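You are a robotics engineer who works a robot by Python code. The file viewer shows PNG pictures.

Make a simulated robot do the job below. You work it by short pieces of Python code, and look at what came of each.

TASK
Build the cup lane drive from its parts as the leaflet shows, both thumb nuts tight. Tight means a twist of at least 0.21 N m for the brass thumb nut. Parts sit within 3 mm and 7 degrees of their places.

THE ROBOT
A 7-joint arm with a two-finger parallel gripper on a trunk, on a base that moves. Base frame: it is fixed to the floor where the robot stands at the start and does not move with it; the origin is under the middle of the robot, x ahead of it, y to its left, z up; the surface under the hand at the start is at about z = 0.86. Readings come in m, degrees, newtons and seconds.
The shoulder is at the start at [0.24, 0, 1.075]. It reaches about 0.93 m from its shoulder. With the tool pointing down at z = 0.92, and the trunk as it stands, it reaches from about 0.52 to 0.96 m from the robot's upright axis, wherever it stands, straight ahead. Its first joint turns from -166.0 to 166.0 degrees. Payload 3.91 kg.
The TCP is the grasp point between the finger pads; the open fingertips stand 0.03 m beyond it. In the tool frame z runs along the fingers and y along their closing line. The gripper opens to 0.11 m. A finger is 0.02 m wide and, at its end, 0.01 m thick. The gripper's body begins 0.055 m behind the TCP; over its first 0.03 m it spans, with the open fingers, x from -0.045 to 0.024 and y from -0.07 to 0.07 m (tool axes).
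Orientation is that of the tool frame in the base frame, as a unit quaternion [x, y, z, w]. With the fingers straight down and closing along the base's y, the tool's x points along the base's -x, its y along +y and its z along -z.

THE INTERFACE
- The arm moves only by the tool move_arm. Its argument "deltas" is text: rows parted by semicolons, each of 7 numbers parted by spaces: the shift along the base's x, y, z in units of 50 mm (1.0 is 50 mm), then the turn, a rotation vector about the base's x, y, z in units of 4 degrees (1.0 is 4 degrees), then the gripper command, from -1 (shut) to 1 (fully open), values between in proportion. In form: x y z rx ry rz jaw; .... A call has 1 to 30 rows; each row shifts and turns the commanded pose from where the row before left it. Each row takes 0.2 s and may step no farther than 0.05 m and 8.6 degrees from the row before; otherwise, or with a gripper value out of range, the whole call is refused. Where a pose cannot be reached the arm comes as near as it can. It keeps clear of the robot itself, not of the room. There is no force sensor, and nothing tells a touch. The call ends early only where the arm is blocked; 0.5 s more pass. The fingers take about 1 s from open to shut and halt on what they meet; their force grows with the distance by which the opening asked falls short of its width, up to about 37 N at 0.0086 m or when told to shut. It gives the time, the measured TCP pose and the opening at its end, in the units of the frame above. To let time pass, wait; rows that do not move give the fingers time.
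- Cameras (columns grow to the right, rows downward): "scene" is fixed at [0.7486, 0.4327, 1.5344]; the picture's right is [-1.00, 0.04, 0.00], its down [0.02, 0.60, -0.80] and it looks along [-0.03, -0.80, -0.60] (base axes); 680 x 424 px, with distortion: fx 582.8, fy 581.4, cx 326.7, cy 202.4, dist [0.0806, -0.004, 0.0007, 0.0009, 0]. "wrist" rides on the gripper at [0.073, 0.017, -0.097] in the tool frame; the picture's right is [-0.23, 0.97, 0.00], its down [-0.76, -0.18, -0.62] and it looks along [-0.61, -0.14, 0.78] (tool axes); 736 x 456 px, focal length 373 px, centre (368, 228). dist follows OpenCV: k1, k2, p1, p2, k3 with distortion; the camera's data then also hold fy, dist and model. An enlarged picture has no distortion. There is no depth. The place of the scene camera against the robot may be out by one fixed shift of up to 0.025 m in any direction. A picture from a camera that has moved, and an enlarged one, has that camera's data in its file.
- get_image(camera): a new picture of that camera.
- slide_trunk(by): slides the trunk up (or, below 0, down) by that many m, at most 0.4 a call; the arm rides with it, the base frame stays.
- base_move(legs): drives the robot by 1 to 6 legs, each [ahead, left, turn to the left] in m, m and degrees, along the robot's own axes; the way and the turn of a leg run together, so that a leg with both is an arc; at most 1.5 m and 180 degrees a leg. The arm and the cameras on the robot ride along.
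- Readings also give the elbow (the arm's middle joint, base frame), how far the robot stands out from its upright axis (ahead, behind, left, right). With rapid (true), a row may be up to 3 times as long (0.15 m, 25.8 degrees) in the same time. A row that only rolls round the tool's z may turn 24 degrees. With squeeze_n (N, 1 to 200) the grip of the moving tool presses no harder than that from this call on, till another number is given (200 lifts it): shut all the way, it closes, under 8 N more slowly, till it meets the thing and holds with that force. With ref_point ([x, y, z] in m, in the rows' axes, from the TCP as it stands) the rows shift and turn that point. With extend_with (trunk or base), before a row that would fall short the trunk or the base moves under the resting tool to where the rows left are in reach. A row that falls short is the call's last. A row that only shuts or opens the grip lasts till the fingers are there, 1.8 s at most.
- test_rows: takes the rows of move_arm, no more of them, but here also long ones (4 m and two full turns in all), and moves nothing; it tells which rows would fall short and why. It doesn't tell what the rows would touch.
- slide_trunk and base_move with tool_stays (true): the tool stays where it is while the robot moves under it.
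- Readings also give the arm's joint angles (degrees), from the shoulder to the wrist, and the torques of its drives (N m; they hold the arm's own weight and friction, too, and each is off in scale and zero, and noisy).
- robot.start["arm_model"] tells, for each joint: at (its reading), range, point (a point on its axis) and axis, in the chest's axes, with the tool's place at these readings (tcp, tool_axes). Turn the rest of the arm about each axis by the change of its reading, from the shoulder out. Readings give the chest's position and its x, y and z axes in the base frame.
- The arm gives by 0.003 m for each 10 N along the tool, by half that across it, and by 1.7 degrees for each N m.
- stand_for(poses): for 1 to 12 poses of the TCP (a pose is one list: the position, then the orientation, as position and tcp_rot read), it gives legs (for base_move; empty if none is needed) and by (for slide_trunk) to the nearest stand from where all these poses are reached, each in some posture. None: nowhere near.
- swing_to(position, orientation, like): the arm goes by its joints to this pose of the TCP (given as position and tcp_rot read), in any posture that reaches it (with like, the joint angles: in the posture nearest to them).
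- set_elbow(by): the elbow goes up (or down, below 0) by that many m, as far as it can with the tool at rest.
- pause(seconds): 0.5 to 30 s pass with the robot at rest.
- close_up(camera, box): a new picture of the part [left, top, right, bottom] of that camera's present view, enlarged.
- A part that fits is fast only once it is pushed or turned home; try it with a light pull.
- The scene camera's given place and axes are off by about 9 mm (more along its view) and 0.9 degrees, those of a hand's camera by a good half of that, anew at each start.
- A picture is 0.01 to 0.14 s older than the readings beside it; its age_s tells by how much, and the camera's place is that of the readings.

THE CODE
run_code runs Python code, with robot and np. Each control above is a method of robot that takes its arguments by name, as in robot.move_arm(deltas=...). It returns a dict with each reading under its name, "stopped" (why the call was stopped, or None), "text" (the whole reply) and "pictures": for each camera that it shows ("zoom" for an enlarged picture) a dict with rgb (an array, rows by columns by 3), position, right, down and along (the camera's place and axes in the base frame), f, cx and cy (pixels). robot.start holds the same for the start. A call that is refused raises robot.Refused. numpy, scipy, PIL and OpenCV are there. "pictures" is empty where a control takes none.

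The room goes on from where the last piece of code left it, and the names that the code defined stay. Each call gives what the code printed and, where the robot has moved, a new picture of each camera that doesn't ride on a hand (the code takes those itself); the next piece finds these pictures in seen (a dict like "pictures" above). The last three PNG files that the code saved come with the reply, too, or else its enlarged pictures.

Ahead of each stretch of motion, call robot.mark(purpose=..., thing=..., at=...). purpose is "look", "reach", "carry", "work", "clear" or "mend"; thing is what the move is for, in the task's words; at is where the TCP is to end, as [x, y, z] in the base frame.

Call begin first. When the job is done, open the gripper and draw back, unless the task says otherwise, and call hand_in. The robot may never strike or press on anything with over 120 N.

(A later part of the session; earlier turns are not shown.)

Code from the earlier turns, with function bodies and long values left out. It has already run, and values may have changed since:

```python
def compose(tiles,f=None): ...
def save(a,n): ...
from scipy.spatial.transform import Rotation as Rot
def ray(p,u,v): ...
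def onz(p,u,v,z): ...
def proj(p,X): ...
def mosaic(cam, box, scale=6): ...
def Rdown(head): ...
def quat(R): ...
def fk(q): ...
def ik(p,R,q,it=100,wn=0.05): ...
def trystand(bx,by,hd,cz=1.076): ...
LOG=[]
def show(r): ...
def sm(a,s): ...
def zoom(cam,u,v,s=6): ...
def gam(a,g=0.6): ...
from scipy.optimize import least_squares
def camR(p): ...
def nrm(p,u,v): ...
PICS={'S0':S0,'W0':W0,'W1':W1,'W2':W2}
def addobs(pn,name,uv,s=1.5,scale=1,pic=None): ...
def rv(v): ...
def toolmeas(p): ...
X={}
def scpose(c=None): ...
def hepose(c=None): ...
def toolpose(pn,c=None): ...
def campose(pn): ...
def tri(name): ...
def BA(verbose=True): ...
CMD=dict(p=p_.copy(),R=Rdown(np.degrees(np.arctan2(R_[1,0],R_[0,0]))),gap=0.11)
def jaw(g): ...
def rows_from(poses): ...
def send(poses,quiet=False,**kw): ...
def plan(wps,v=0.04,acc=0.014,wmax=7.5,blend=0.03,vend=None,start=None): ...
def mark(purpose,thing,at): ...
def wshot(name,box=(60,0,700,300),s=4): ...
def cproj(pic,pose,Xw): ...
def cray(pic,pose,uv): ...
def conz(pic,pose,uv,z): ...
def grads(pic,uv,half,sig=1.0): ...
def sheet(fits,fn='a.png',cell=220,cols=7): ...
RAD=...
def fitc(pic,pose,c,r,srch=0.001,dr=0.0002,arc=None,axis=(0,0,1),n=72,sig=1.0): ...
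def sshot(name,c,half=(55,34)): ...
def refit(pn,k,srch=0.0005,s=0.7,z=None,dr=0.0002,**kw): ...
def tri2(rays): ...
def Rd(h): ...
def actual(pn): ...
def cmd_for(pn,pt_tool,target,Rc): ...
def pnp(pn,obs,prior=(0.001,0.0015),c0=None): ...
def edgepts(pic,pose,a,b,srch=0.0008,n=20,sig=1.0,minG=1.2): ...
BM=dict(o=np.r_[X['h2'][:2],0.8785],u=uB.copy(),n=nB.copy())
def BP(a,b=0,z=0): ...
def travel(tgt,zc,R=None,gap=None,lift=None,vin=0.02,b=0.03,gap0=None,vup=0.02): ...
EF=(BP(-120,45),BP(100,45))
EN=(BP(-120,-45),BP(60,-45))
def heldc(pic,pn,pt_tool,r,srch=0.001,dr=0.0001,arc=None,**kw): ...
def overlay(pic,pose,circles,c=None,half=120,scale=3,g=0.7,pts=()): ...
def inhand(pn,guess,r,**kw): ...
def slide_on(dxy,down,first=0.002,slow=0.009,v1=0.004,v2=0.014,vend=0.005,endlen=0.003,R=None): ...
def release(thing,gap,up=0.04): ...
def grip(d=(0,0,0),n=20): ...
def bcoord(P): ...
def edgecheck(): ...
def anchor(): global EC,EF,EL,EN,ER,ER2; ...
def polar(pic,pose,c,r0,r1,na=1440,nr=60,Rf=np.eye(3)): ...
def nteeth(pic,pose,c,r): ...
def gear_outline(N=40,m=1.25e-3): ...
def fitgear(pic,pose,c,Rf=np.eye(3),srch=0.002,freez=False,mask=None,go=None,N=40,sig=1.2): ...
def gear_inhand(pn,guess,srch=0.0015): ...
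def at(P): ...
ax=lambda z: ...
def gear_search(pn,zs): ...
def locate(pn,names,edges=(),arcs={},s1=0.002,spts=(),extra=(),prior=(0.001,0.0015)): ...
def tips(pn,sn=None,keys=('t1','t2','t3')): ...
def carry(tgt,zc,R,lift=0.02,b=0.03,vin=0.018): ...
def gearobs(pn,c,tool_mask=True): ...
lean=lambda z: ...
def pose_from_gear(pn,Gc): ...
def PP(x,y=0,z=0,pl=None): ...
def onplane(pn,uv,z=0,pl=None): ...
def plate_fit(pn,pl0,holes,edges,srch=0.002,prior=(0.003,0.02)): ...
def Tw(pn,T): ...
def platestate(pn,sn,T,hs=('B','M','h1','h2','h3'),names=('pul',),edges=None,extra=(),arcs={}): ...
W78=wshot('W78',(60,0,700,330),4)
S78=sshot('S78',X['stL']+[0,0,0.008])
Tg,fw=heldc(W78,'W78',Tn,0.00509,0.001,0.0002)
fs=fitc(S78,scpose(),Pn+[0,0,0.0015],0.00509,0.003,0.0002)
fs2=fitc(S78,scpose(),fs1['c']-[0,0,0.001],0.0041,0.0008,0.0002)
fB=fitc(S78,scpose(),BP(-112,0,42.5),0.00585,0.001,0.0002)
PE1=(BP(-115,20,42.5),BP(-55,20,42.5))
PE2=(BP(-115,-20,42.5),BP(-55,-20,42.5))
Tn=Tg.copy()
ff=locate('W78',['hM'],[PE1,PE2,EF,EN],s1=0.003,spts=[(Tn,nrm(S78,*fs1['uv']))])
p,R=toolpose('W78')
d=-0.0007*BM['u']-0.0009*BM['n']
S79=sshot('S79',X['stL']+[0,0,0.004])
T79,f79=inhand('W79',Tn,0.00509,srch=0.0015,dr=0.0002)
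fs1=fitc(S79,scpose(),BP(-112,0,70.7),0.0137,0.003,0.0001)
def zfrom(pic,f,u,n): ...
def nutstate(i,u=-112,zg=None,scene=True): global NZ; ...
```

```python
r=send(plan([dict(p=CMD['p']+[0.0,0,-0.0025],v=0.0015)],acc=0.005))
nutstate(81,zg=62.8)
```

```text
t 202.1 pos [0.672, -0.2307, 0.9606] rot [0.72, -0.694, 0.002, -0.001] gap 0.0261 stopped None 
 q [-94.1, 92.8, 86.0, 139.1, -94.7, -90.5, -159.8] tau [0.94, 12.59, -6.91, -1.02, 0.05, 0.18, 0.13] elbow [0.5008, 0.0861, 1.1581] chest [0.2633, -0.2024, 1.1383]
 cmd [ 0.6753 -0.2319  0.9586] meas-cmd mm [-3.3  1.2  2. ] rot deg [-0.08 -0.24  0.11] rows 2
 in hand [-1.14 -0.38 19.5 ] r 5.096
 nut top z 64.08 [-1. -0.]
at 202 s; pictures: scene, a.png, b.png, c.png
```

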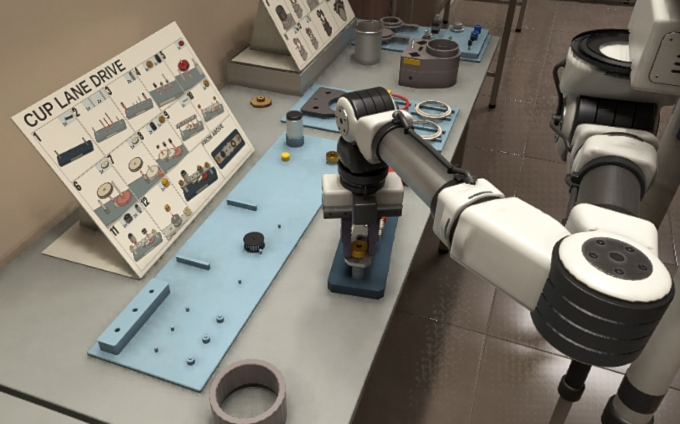

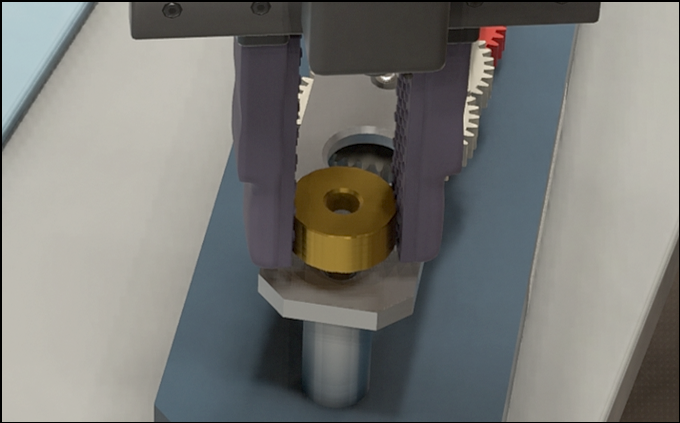

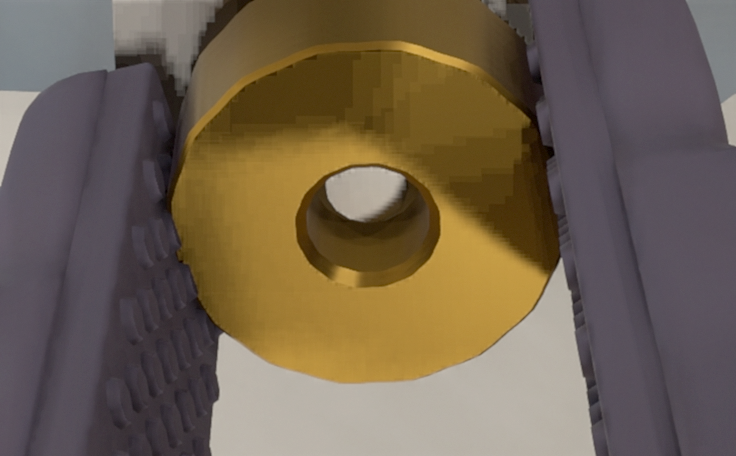

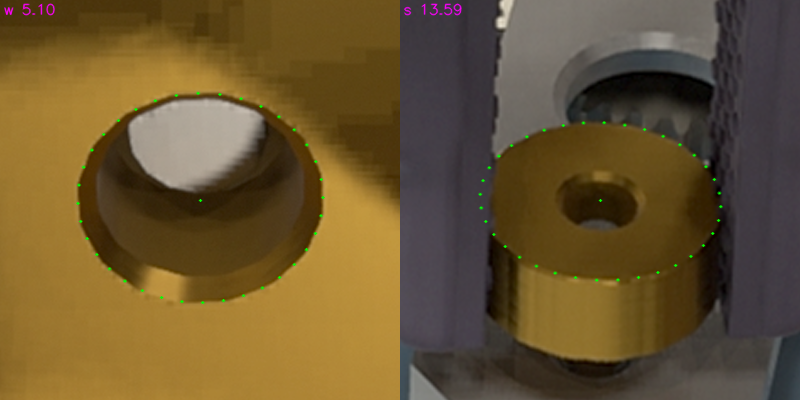

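```python
def head(): return np.degrees(np.arctan2(CMD['R'][1,0],CMD['R'][0,0]))
def rollrows(deg,wmax=23.5,acc=10,end=None,gap=None,R0=None,p=None):
    """pure roll; deg>0 is clockwise seen from above"""
    a=abs(deg); e=end or acc
    for n in range(1,60):
        w=np.minimum(np.minimum(acc*np.arange(1,n+1),e+acc*np.arange(n-1,-1,-1)),wmax).astype(float)
        if w.sum()>=a: break
    c=np.cumsum(w*a/w.sum())*np.sign(deg); R0=CMD['R'] if R0 is None else R0
    return [(CMD['p'].copy() if p is None else p.copy(),rv(np.array([0,0,-np.radians(x)]))@R0,CMD['gap'] if gap is None else gap) for x in c]
ps=rollrows(324); print(len(ps)); t=robot.test_rows(deltas='; '.join(rows_from(ps))); print(t['text'][:400])
mark('work','brass thumb nut (left stud)',CMD['p'])
r=send(ps)
nutstate(82,zg=62.8)
```

```text
16
every row is in reach
t 205.7 pos [0.6721, -0.2317, 0.9599] rot [0.898, -0.44, 0.001, -0.001] gap 0.0261 stopped None 
 q [-93.6, 83.8, 85.8, 139.3, -88.9, -97.5, 164.1] tau [0.95, 12.0, -5.9, -0.18, 0.06, 0.25, 0.23] elbow [0.5037, 0.0896, 1.1167] chest [0.2635, -0.2028, 1.1543]
 cmd [ 0.6753 -0.2319  0.9586] meas-cmd mm [-3.2  0.2  1.3] rot deg [ 0.05 -0.15 -0.21] rows 16
 in hand [-1.28 -0.39 19.5 ] r 5.014
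 nut top z 62.78 [-2.2 -0.1]
at 206 s; pictures: scene, a.png, b.png, c.png
```

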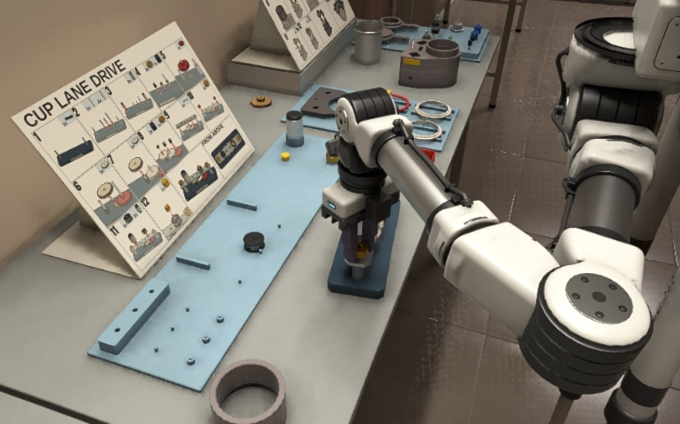

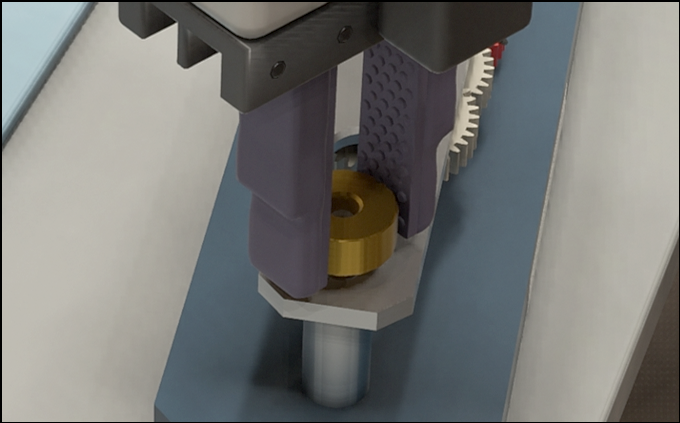

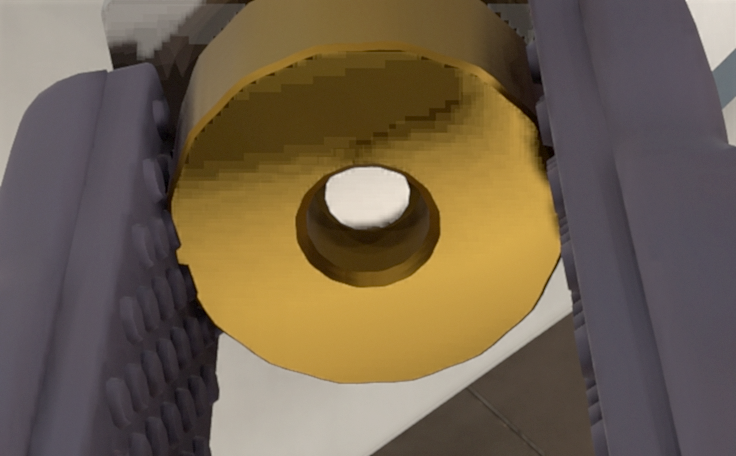

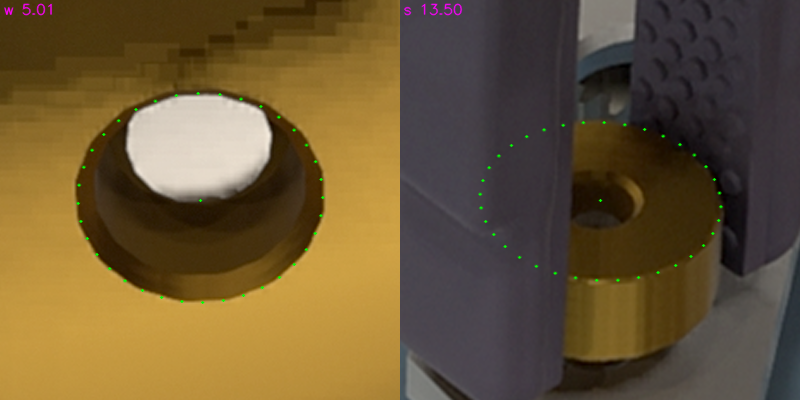

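```python
def strokerows(deg,dz=0.0,gap=None,wmax=23.5):
    """roll with slow first and last rows, which also take the axial feed"""
    a=abs(deg)
    for n in range(2,60):
        k=np.arange(1,n+1); w=np.minimum(np.minimum(8.4*k,8.4*k[::-1]),wmax)
        if w.sum()>=a: break
    c=np.cumsum(w*a/w.sum())*np.sign(deg); out=[]
    for i,x in enumerate(c):
        out.append((CMD['p']+[0,0,dz*(1 if i==n-1 else .5)],rv(np.array([0,0,-np.radians(x)]))@CMD['R'],CMD['gap'] if gap is None else gap))
    return out
def rewind(deg,n=25,og=0.038):
    ps=[(CMD['p'].copy(),CMD['R'],og)]+strokerows(-deg,gap=og); ps.append((ps[-1][0],ps[-1][1],0.0))
    return send(ps,squeeze_n=n)
mark('work','brass thumb nut (left stud)',CMD['p']-[0,0,0.0012])
r=rewind(332)
T,f=inhand('W83a',Tn+[0,0,-0.001],0.00509,srch=0.003,dr=0.0003); print(' regrip in hand',(T*1e3).round(2),f['r'])
r=send(strokerows(336,-0.00117))
nutstate(83,zg=61.8)
```

```text
t 210.9 pos [0.6723, -0.2312, 0.958] rot [0.768, -0.64, 0.0, -0.001] gap 0.0268 stopped None 
 q [-93.7, 87.6, 85.3, 139.2, -91.8, -95.0, -168.5] tau [0.94, 12.82, -7.59, -0.53, 0.07, 0.27, 0.22] elbow [0.5054, 0.0849, 1.1309] chest [0.2635, -0.203, 1.144]
 cmd [ 0.6753 -0.2319  0.9586] meas-cmd mm [-3.   0.7 -0.6] rot deg [ 0.09 -0.07  0.39] rows 18
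 regrip in hand [-1.25 -0.38 18.5 ] 0.005092503378971261
t 214.7 pos [0.6712, -0.2312, 0.9571] rot [0.883, -0.469, 0.0, 0.0] gap 0.0261 stopped None 
 q [-93.4, 84.2, 83.7, 139.2, -90.9, -98.6, 167.7] tau [0.5, 11.94, -7.79, -0.06, 0.14, 0.29, 0.16] elbow [0.5044, 0.0828, 1.1085] chest [0.2618, -0.2028, 1.1412]
 cmd [ 0.6753 -0.2319  0.9575] meas-cmd mm [-4.1  0.7 -0.4] rot deg [0.   0.   0.05] rows 17
 in hand [-1.62 -0.51 19.5 ] r 5.137
 nut top z 61.8 [-1. -0.]
at 215 s; pictures: scene, a.png, b.png, c.png
```

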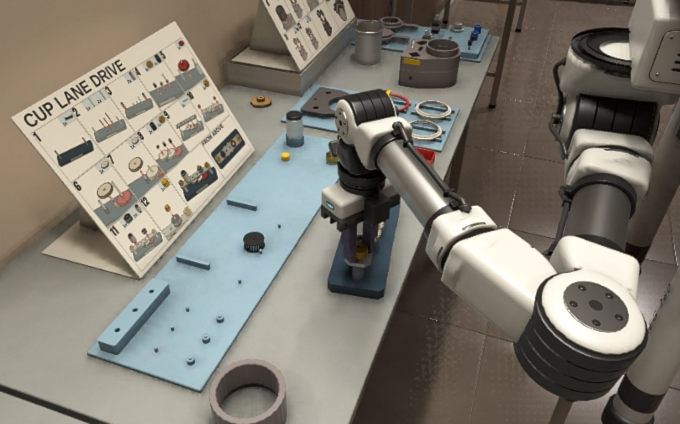

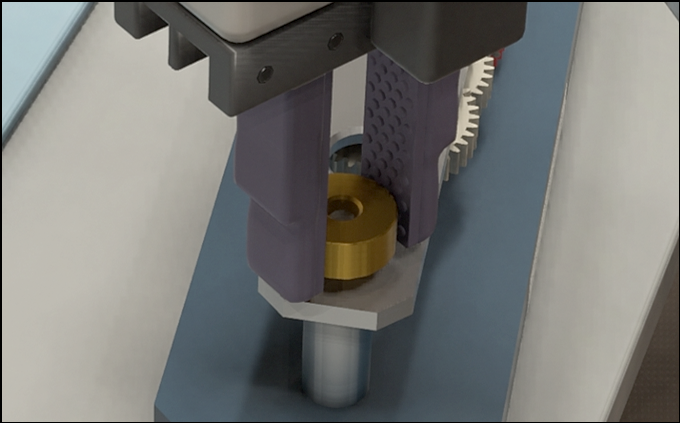

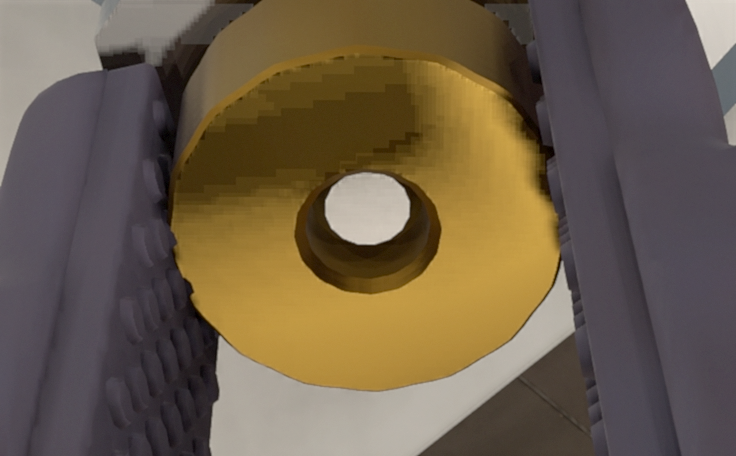

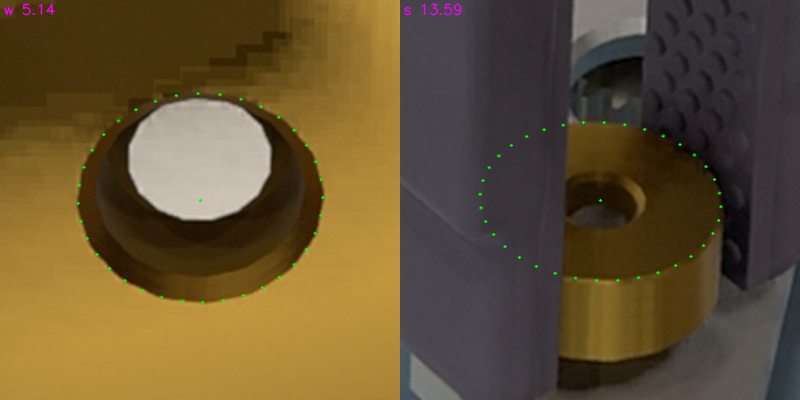

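```python
mark('work','brass thumb nut (left stud)',CMD['p']-[0,0,0.0012])
r=rewind(336,n=15)
T,f=inhand('W84a',Tn+[0,0,-0.001],0.00509,srch=0.003,dr=0.0003); print(' regrip in hand',(T*1e3).round(2),f['r'])
S84a=sshot('S84a',BP(-112,0,60))
r=send(strokerows(336,-0.00117))
nutstate(84,zg=60.6)
save(np.hstack([gam(PICS['W84a']['rgb'],.7),gam(PICS['W84']['rgb'],.7)]),'b.png')
save(np.hstack([gam(S84a['rgb'],.6),gam(PICS['S84']['rgb'],.6)]),'a.png')
```

```text
t 220.0 pos [0.6712, -0.2311, 0.9575] rot [0.766, -0.642, 0.001, -0.002] gap 0.0273 stopped None 
 q [-93.8, 85.6, 85.8, 139.3, -90.0, -96.1, -168.1] tau [0.83, 12.97, -7.61, -0.19, 0.06, 0.26, 0.1] elbow [0.5028, 0.0845, 1.125] chest [0.2637, -0.2033, 1.1495]
 cmd [ 0.6753 -0.2319  0.9575] meas-cmd mm [-4.1  0.8  0. ] rot deg [ 0.1  -0.24  0.07] rows 19
 regrip in hand [-0.81 -0.36 18.5 ] 0.005076622911194125
t 223.8 pos [0.6712, -0.2315, 0.9563] rot [0.884, -0.468, 0.001, -0.001] gap 0.0271 stopped None 
 q [-93.7, 84.4, 85.9, 139.3, -89.2, -96.9, 167.8] tau [0.54, 12.48, -7.49, -0.32, 0.17, 0.19, 0.26] elbow [0.5036, 0.0854, 1.1188] chest [0.2622, -0.2026, 1.1505]
 cmd [ 0.6753 -0.2319  0.9563] meas-cmd mm [-4.1  0.4 -0. ] rot deg [ 0.05 -0.15  0.21] rows 17
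 in hand [-1.66 -0.48 19.5 ] r 5.131
 nut top z 60.53 [-2.  -0.1]
at 224 s; pictures: scene, c.png, b.png, a.png
```

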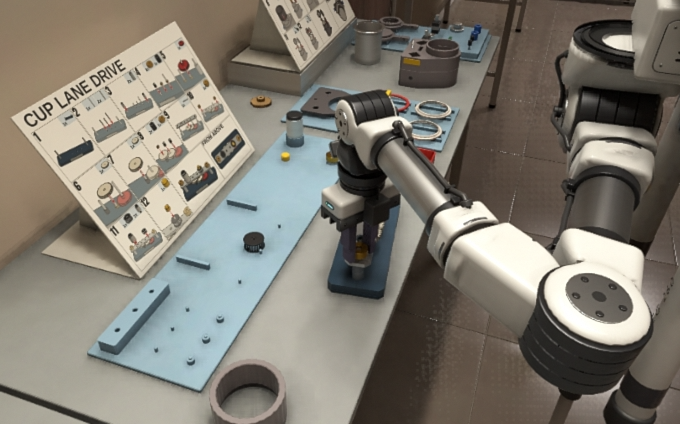

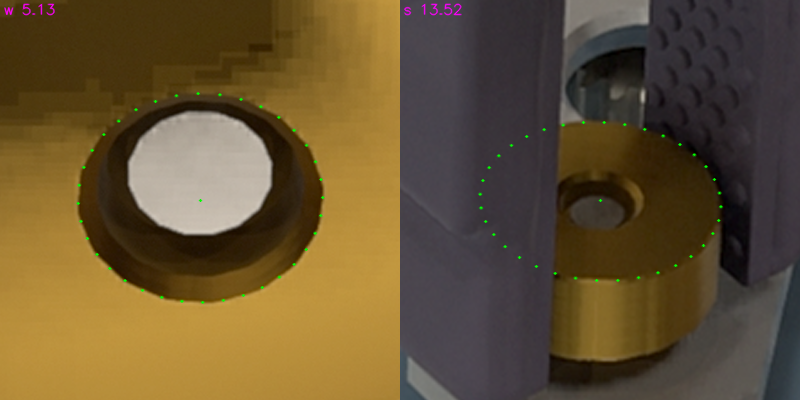

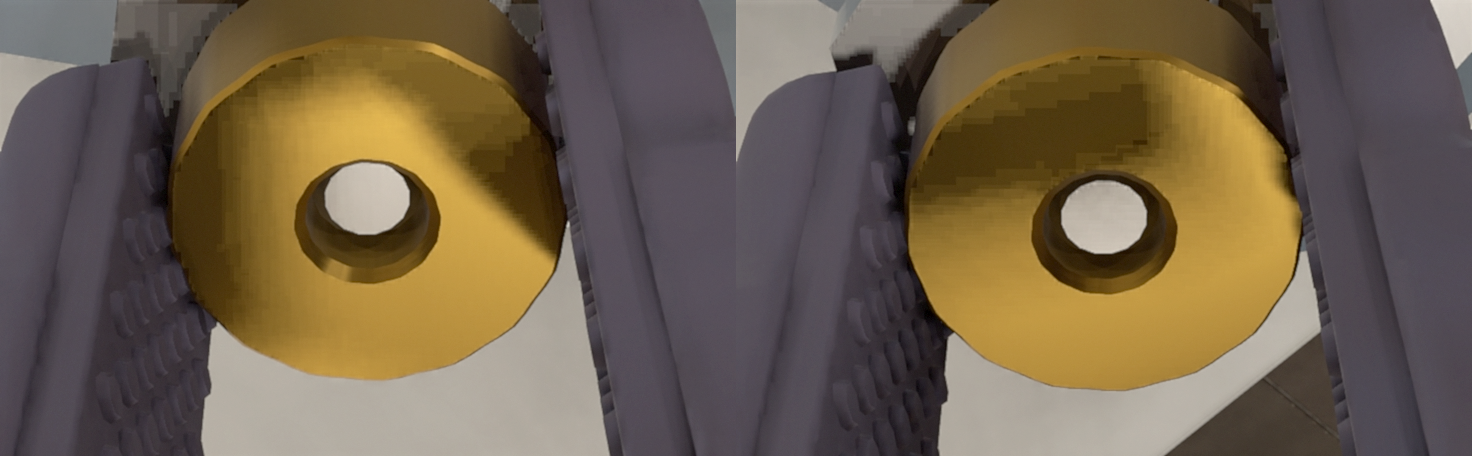

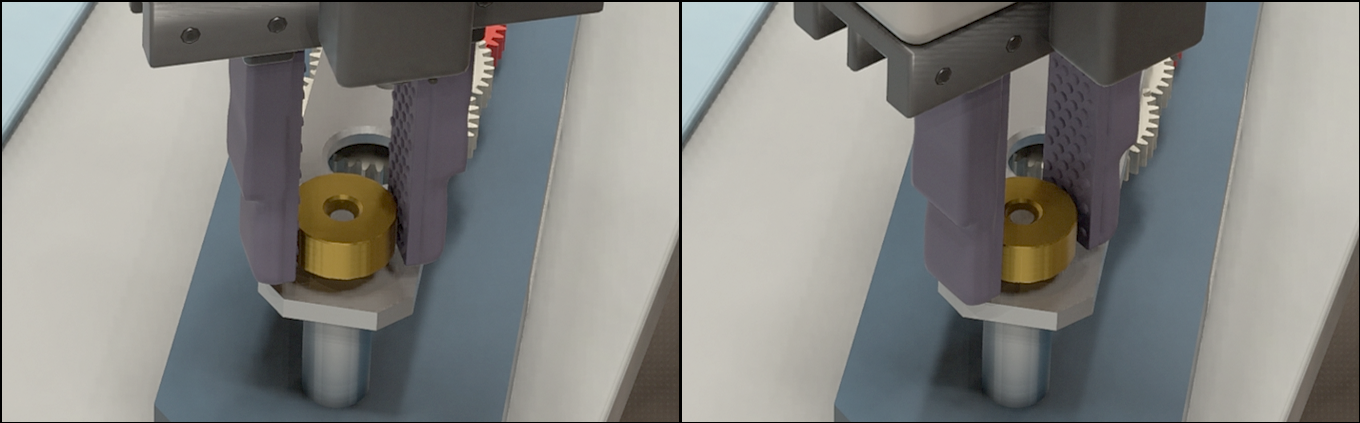

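```python
def studdepth(pn,guess=None,dz0=0.002):
    pic=PICS[pn]; T,f=heldc(pic,pn,Tn+[0,0,-0.001] if guess is None else guess,0.00509,0.003,0.0002)
    T2,f2=heldc(pic,pn,T+[0,0,dz0],0.003,0.0012,0.0001)
    p,R=toolpose(pn); o=least_squares(lambda z:cproj(pic,campose(pn),p+R@(T+[0,0,z[0]/1e3]))-f2['uv'],[2.])
    return o.x[0],o.fun,f,f2
for k,d0 in (('W83',.0035),('W84a',.0035),('W84',.0022)): print(k,studdepth(k,dz0=d0)[:2])
mark('work','brass thumb nut (left stud)',CMD['p']-[0,0,0.0012])
r=rewind(336,n=15)
T,f=inhand('W85a',Tn+[0,0,-0.001],0.00509,srch=0.003,dr=0.0003); print(' regrip in hand',(T*1e3).round(2),f['r'])
r=send(strokerows(336,-0.00117))
nutstate(85,zg=59.5)
for k,d0 in (('W85a',.0022),('W85',.001)): print(k,studdepth(k,dz0=d0)[:2])
save(np.hstack([gam(PICS['W85a']['rgb'],.7),gam(PICS['W85']['rgb'],.7)]),'b.png')
```

```text
W83 (np.float64(3.2231534996545013), array([-0.1396,  0.003 ]))
W84a (np.float64(3.2387730192242503), array([-0.2648,  0.0056]))
W84 (np.float64(2.088105571710268), array([-0.098 ,  0.0021]))
t 229.4 pos [0.6712, -0.2315, 0.9564] rot [0.768, -0.641, -0.001, -0.002] gap 0.0273 stopped None 
 q [-93.5, 85.2, 85.5, 139.2, -90.2, -96.8, -168.3] tau [0.9, 12.92, -7.82, -0.3, 0.08, 0.28, 0.16] elbow [0.5027, 0.0877, 1.1207] chest [0.262, -0.2013, 1.1477]
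 cmd [ 0.6753 -0.2319  0.9563] meas-cmd mm [-4.1  0.4  0.1] rot deg [ 0.25 -0.06  0.3 ] rows 19
 regrip in hand [-1.04 -0.34 18.5 ] 0.005076162856449284
t 233.2 pos [0.673, -0.2323, 0.9551] rot [0.884, -0.468, -0.001, -0.002] gap 0.0273 stopped None 
 q [-93.8, 83.9, 87.2, 139.3, -87.9, -96.5, 167.9] tau [0.94, 12.49, -7.77, 0.04, 0.11, 0.28, 0.21] elbow [0.5005, 0.0886, 1.1235] chest [0.2628, -0.2017, 1.1581]
 cmd [ 0.6753 -0.2319  0.9551] meas-cmd mm [-2.3 -0.4 -0. ] rot deg [ 0.26 -0.01  0.21] rows 17
 in hand [-1.64 -0.48 19.5 ] r 5.117
 nut top z 59.46 [-1. -0.]
W85a (np.float64(2.125561772452399), array([ 0.0129, -0.0003]))
W85 (np.float64(0.9135324624480312), array([-0.0688,  0.0015]))
at 233 s; pictures: scene, a.png, c.png, b.png
```

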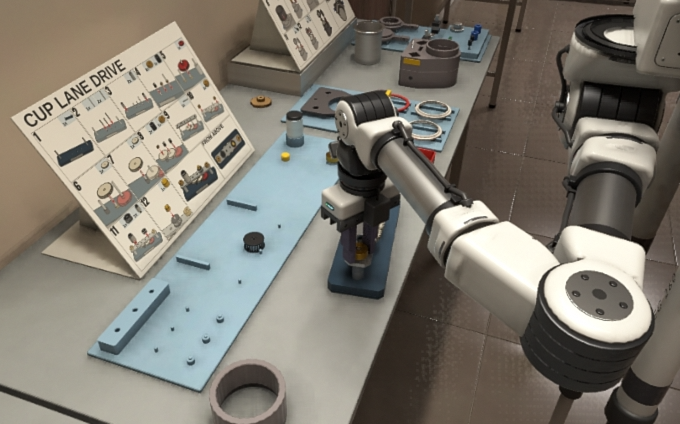

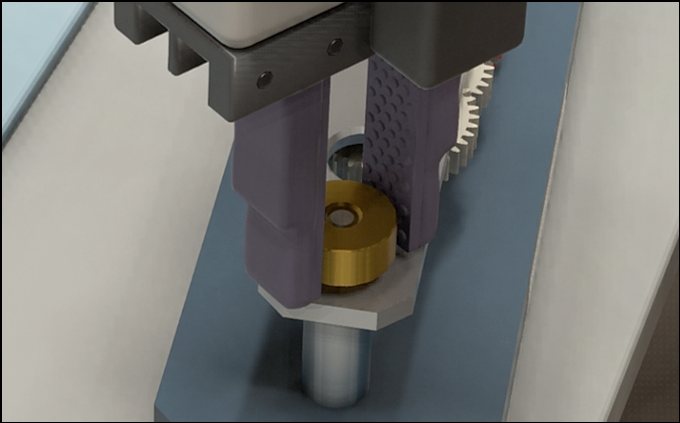

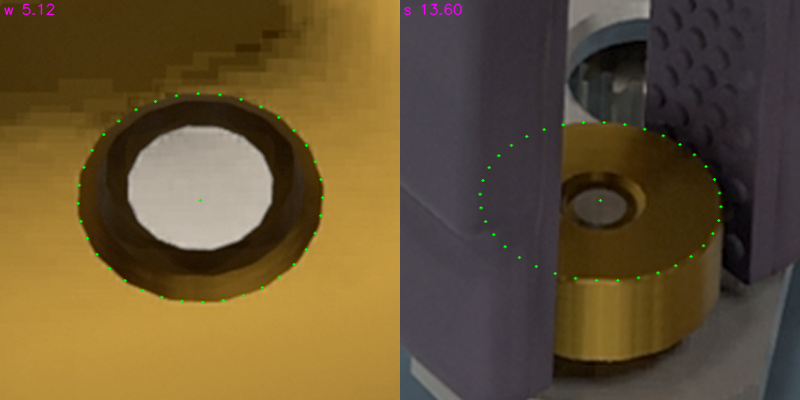

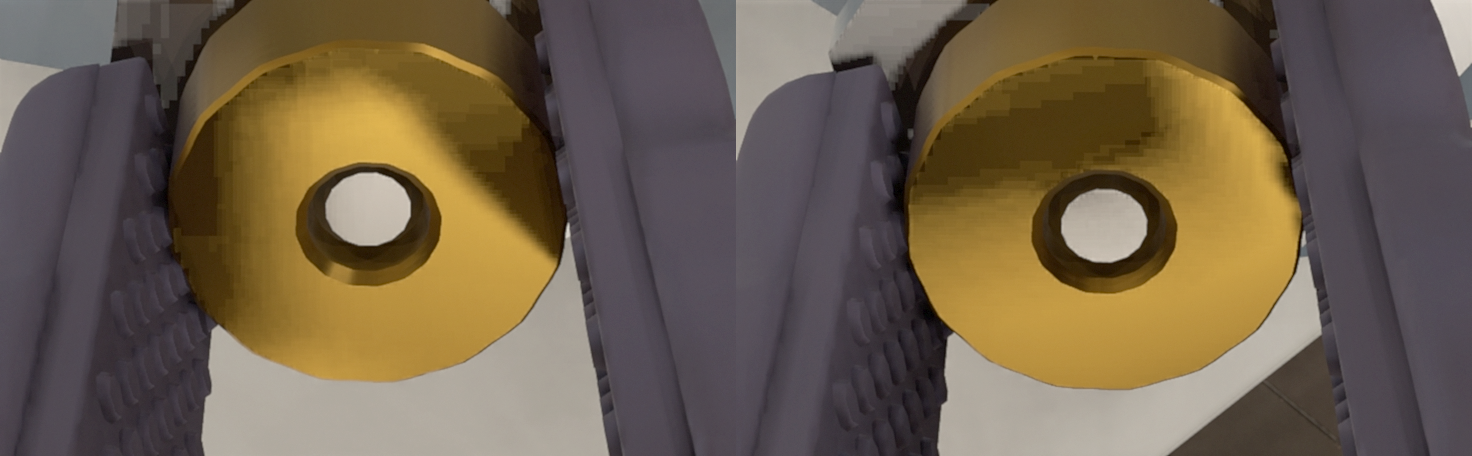

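```python
g=robot.get_image(camera='wrist'); print(g.keys()); print(g['text'][:600])
t=robot.test_rows(deltas='0 0 0 0 0 0 -1'); print(t.keys())
print([ (l['clock'],l['joint torques'][6]) for l in LOG[-40:] if 'joint torques' in l])
```

```text
dict_keys(['stopped', 'text', 'taken', 'pictures'])
taken
dict_keys(['stopped', 'text', 'every row is in reach', 'pictures'])
[(135.8, 0.12), (139.2, 0.08), (141.4, 0.16), (145.0, 0.23), (146.7, 0.09), (147.7, 0.2), (151.5, 0.16), (152.9, 0.14), (156.7, 0.12), (158.4, 0.12), (159.1, 0.12), (163.6, 0.16), (165.1, 0.13), (169.0, 0.1), (171.3, 0.16), (171.8, 0.12), (172.6, 0.2), (173.9, 0.13), (177.2, 0.09), (177.8, 0.15), (179.2, 0.16), (185.1, 0.11), (186.5, 0.13), (187.1, 0.19), (188.5, 0.14), (190.2, 0.22), (190.9, 0.13), (194.4, 0.08), (195.9, 0.09), (199.4, 0.14), (200.5, 0.17), (201.6, 0.14), (202.1, 0.13), (205.7, 0.23), (210.9, 0.22), (214.7, 0.16), (220.0, 0.1), (223.8, 0.26), (229.4, 0.16), (233.2, 0.21)]
at 233 s; pictures: scene
```

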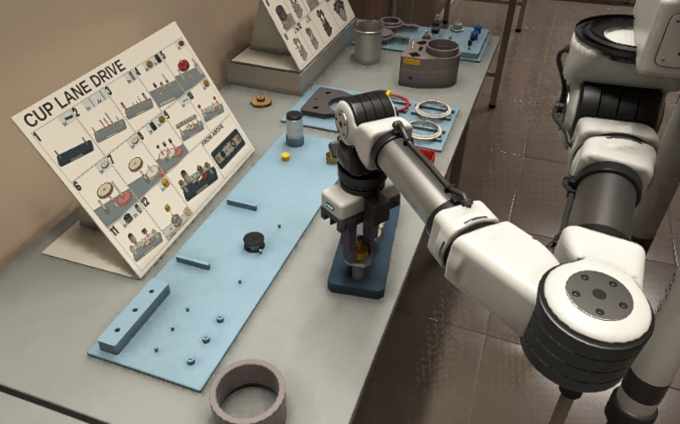

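```python
def tq(r):
    Rm=Rot.from_quat(r['tcp_rot']).as_matrix(); lag=np.degrees(Rot.from_matrix(Rm@CMD['R'].T).as_rotvec())[2]
    return r['joint angles'][6],r['joint torques'][6],round(lag,2),r['finger_gap']
mark('work','brass thumb nut (left stud)',CMD['p']-[0,0,0.0005])
r=rewind(336,n=18)
T,f=inhand('W86a',Tn+[0,0,-0.001],0.00509,srch=0.003,dr=0.0003); print(' regrip in hand',(T*1e3).round(2),f['r'],studdepth('W86a',dz0=.001)[0])
r=send(strokerows(125,-0.0004),quiet=True); print(tq(r))
nutstate(86,zg=59.1); print(studdepth('W86',dz0=.0005)[:2])
save(np.hstack([gam(PICS['W86a']['rgb'],.7),gam(PICS['W86']['rgb'],.7)]),'b.png')
```

```text
t 238.9 pos [0.673, -0.2322, 0.9547] rot [0.768, -0.64, 0.001, 0.001] gap 0.0263 stopped None 
 q [-93.8, 81.4, 86.9, 139.2, -86.6, -98.5, -167.9] tau [0.9, 12.7, -7.38, 0.14, 0.01, 0.24, 0.16] elbow [0.5023, 0.0855, 1.1098] chest [0.2627, -0.2034, 1.1628]
 cmd [ 0.6753 -0.2319  0.9551] meas-cmd mm [-2.3 -0.3 -0.4] rot deg [-0.16 -0.01  0.39] rows 19
 regrip in hand [-1.34 -0.39 18.5 ] 0.005096710885525372 0.9373648203212753
(-43.2, 0.24, np.float64(0.4), 0.0263)
 in hand [-1.95 -0.51 19.5 ] r 5.152
 nut top z 60.59 [-9.3 -0.5]
(np.float64(0.5271857705235763), array([ 0.1447, -0.0032]))
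at 241 s; pictures: scene, a.png, c.png, b.png
```

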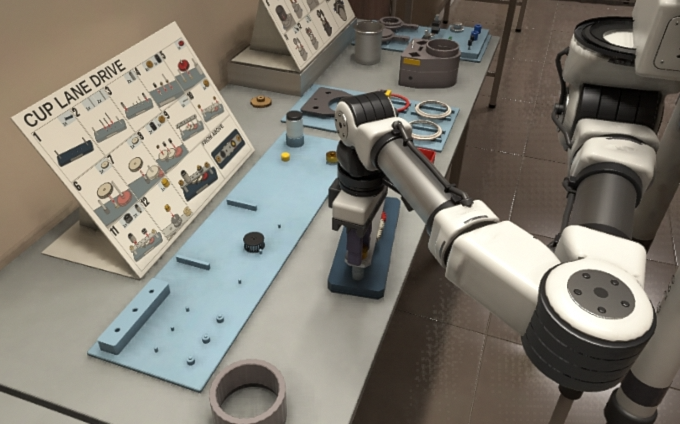

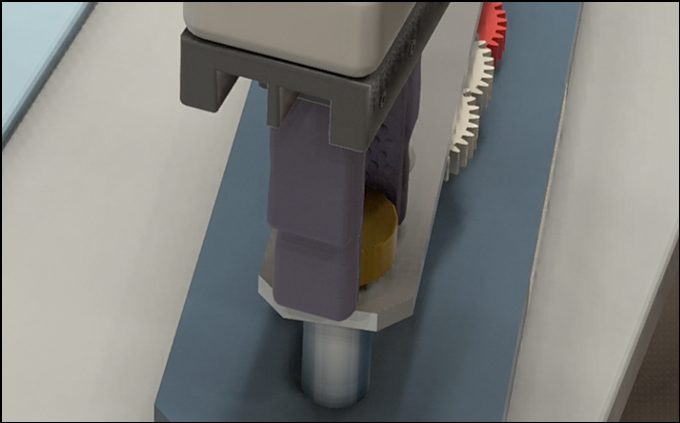

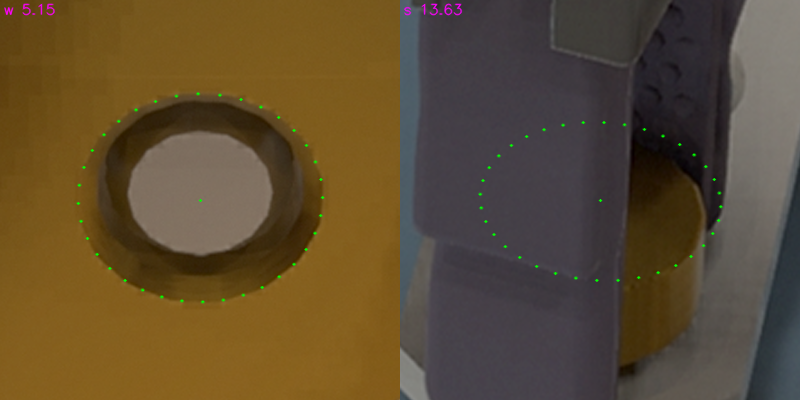

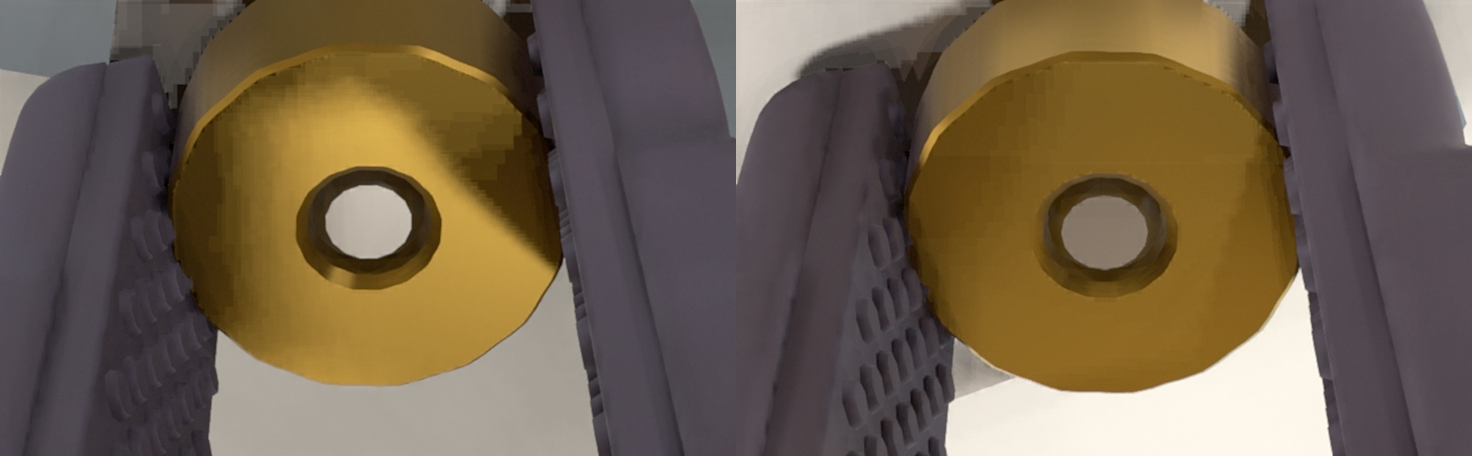

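```python
mark('work','brass thumb nut (left stud)',CMD['p'])
for k in range(4):
    r=send(rollrows(30,acc=10),quiet=True); q=tq(r)
    inhand('W87_%d'%k,Tn+[0,0,-0.001],0.00509,srch=0.003,dr=0.0003); print(q,round(studdepth('W87_%d'%k,dz0=.0003)[0],2))
    if q[1]>0.36: break
S87=sshot('S87',BP(-112,0,60)); save(gam(S87['rgb'],.7),'a.png')
save(np.hstack([gam(PICS['W86']['rgb'],.7),gam(PICS['W87_%d'%k]['rgb'],.7)]),'b.png')
```

```text
(-13.3, 0.34, np.float64(0.49), 0.0263) 0.72
(16.7, 0.4, np.float64(0.51), 0.0263) 0.4
at 243 s; pictures: scene, a.png, b.png
```

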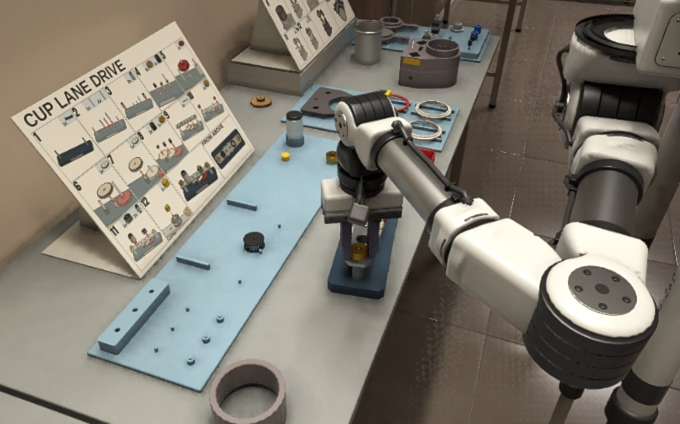

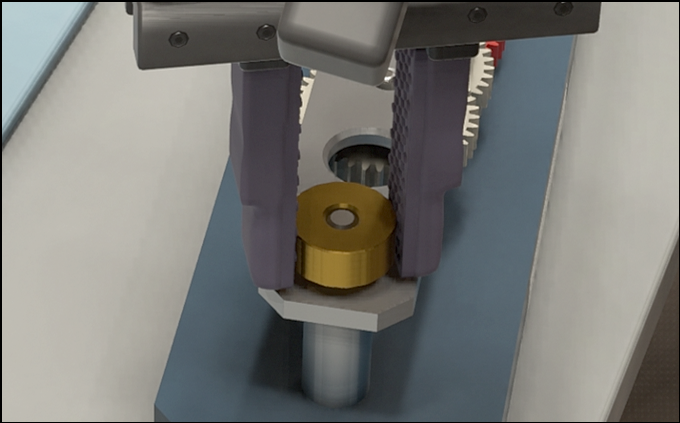

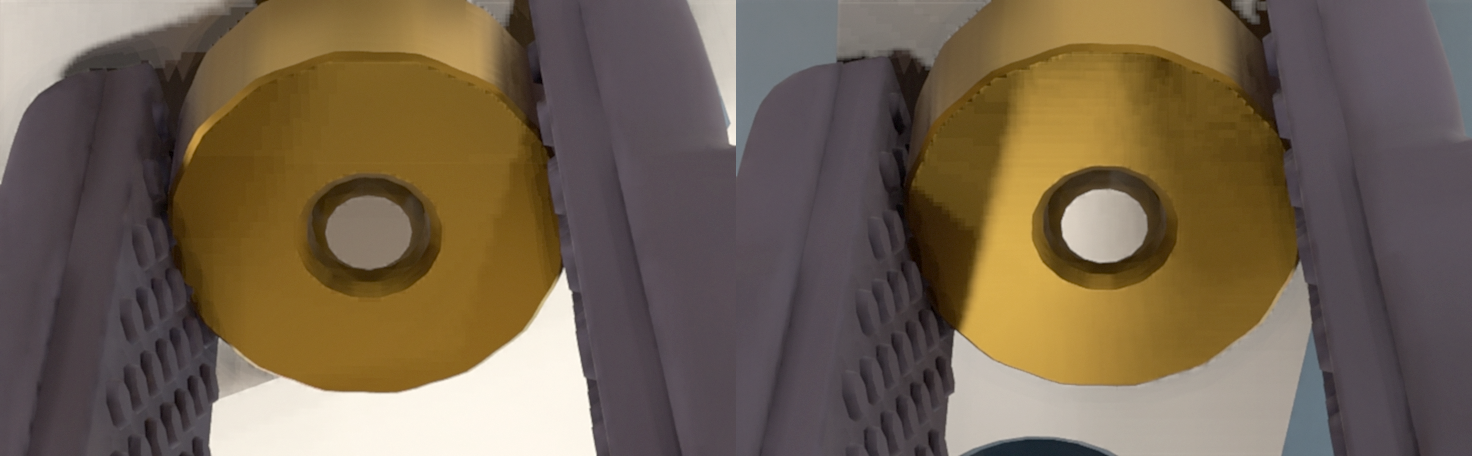

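```python
from scipy.ndimage import map_coordinates, gaussian_filter
def outline(pn,r0=0.0138,w=0.0007,arc=(110,250),T=None,nang=141):
    pic=PICS[pn]
    if T is None: T,f=heldc(pic,pn,Tn+[0,0,-0.001],0.00509,0.003,0.0002)
    p,R=toolpose(pn); pose=campose(pn); a=np.radians(np.linspace(*arc,nang)); rs=r0+np.linspace(-w,w,57)
    Pt=T+np.stack([np.cos(a)[:,None]*rs,np.sin(a)[:,None]*rs,0*a[:,None]*rs],-1)
    uv=cproj(pic,pose,p+Pt@R.T); im=pic['rgb'].astype(float)
    V=np.stack([map_coordinates(gaussian_filter(im[...,c],.7),[uv[...,1],uv[...,0]],order=1,mode='nearest') for c in range(3)],-1)
    g=np.sqrt((np.gradient(V,axis=1)**2).sum(-1)); g=g**3; rr=(g*rs).sum(1)/g.sum(1)
    return np.degrees(a),rr*1e3
def phase(pn,N=None,**kw):
    a,rr=outline(pn,**kw); ar=np.radians(a); out=[]
    for n in ([N] if N else range(12,41)):
        A=np.c_[np.ones_like(a),np.cos(ar),np.sin(ar),np.cos(2*ar),np.sin(2*ar),np.cos(n*ar),np.sin(n*ar)]
        x=np.linalg.lstsq(A,rr,rcond=None)[0]; out.append((round(float(np.hypot(x[5],x[6])),3),n,round(float(np.degrees(np.arctan2(x[6],x[5]))/n%(360/n)),1)))
    return max(out)
for k in ['W79','W80','W81','W82','W83a','W83','W84a','W84','W85a','W85','W86a','W86','W87_0','W87_1']: print(k,phase(k,arc=(130,240)),phase(k,20,arc=(130,240)))
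```

```text
W79 (0.088, 16, 21.7) (0.023, 20, 9.3)
W80 (0.093, 16, 21.5) (0.018, 20, 10.2)
W81 (0.092, 16, 21.5) (0.017, 20, 10.3)
W82 (0.088, 16, 21.7) (0.016, 20, 9.5)
W83a (0.09, 16, 16.6) (0.019, 20, 6.3)
W83 (0.092, 16, 9.9) (0.016, 20, 18.0)
W84a (0.085, 16, 8.2) (0.015, 20, 17.8)
W84 (0.09, 16, 6.6) (0.016, 20, 15.2)
W85a (0.092, 16, 5.2) (0.017, 20, 14.3)
W85 (0.088, 16, 5.2) (0.017, 20, 14.6)
W86a (0.089, 16, 3.8) (0.019, 20, 14.1)
W86 (0.086, 16, 3.7) (0.013, 20, 11.7)
W87_0 (0.079, 12, 26.5) (0.036, 20, 2.5)
W87_1 (0.091, 16, 3.8) (0.018, 20, 14.1)
at 243 s; pictures: none, as the robot has not moved
```

```python
for k in range(2):
    r=send(rollrows(28,acc=10),quiet=True); q=tq(r)
    inhand('W88_%d'%k,Tn+[0,0,-0.001],0.00509,srch=0.003,dr=0.0003); print(q,round(studdepth('W88_%d'%k,dz0=.0003)[0],2),phase('W88_%d'%k,16,arc=(130,240)))
    if q[1]>0.52: break
S88=sshot('S88',BP(-112,0,60)); save(np.hstack([gam(S87['rgb'],.7),gam(S88['rgb'],.7)]),'a.png')
save(np.hstack([gam(PICS['W87_1']['rgb'],.7),gam(PICS['W88_%d'%k]['rgb'],.7)]),'b.png')
```

```text
(44.7, 0.38, np.float64(0.51), 0.0263) 0.33 (0.09, 16, 2.3)
(73.1, 0.23, np.float64(0.26), 0.0274) 0.32 (0.094, 16, 8.3)
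at 245 s; pictures: scene, a.png, b.png
```

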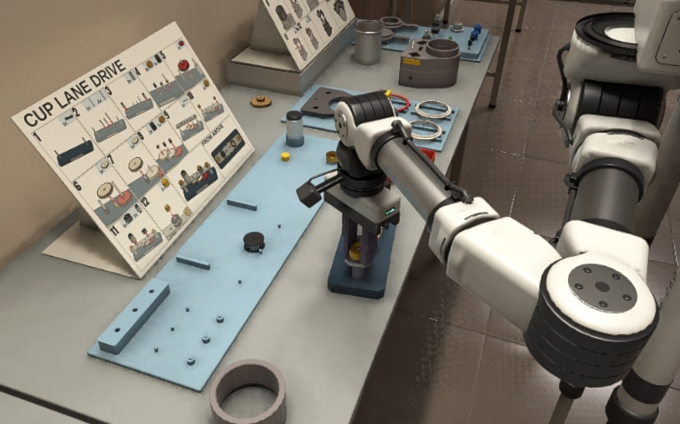

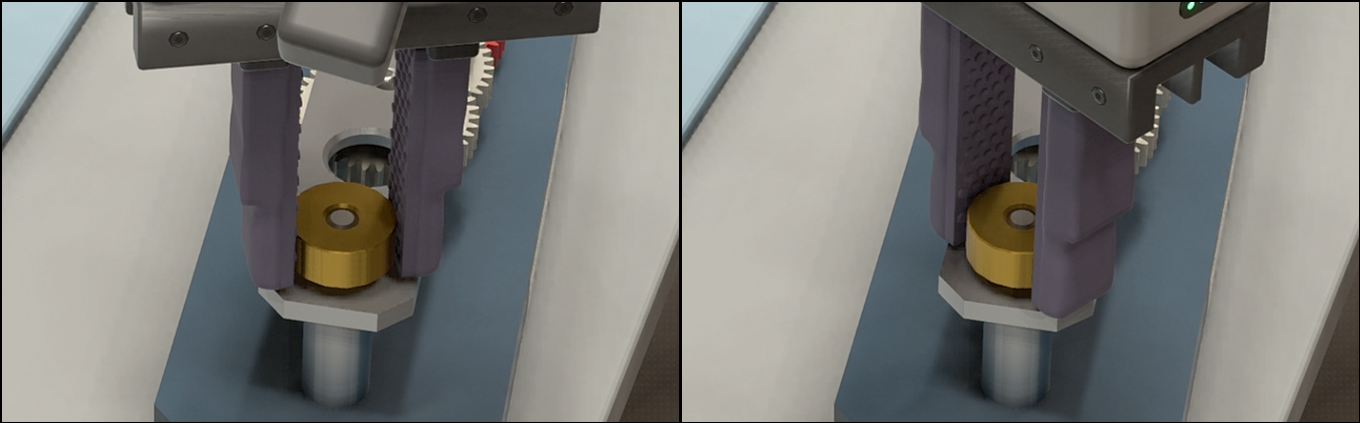

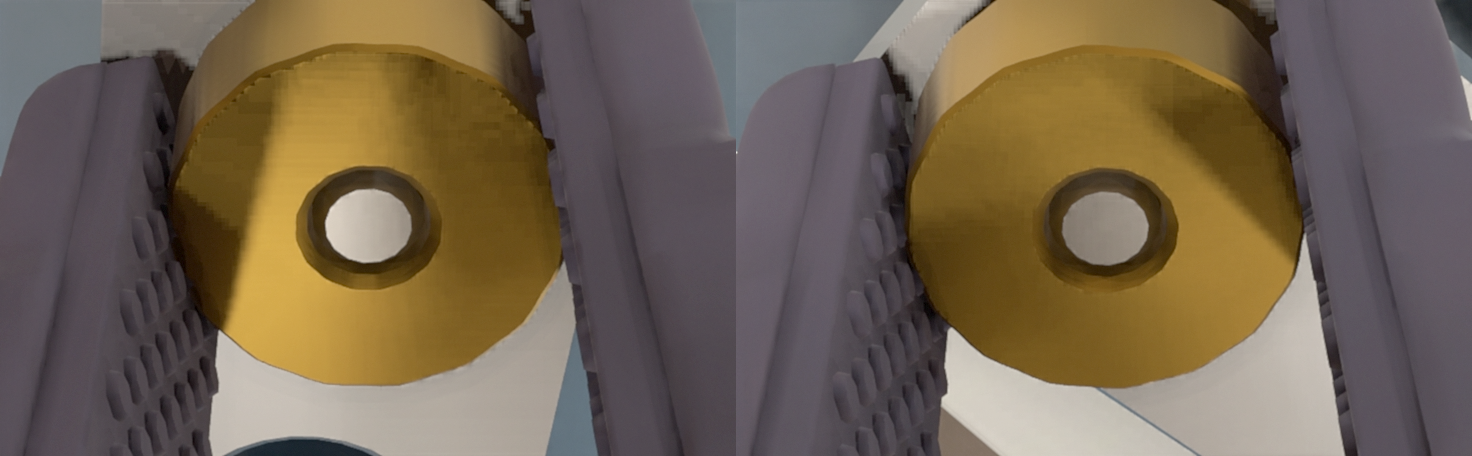

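```python
ps=[(CMD['p'].copy(),CMD['R'],0.0)]+rollrows(28,acc=8)
r=send(ps,quiet=True,squeeze_n=34); q=tq(r)
inhand('W89',Tn+[0,0,-0.001],0.00509,srch=0.003,dr=0.0003); print(q,round(studdepth('W89',dz0=.0003)[0],2),phase('W89',16,arc=(130,240)))
S89=sshot('S89',BP(-112,0,60)); save(np.hstack([gam(S88['rgb'],.7),gam(S89['rgb'],.7)]),'a.png')
save(np.hstack([gam(PICS['W88_1']['rgb'],.7),gam(PICS['W89']['rgb'],.7)]),'b.png')
```

```text
(100.6, 0.53, np.float64(0.59), 0.0259) 0.39 (0.07, 16, 12.4)
at 246 s; pictures: scene, a.png, b.png
```

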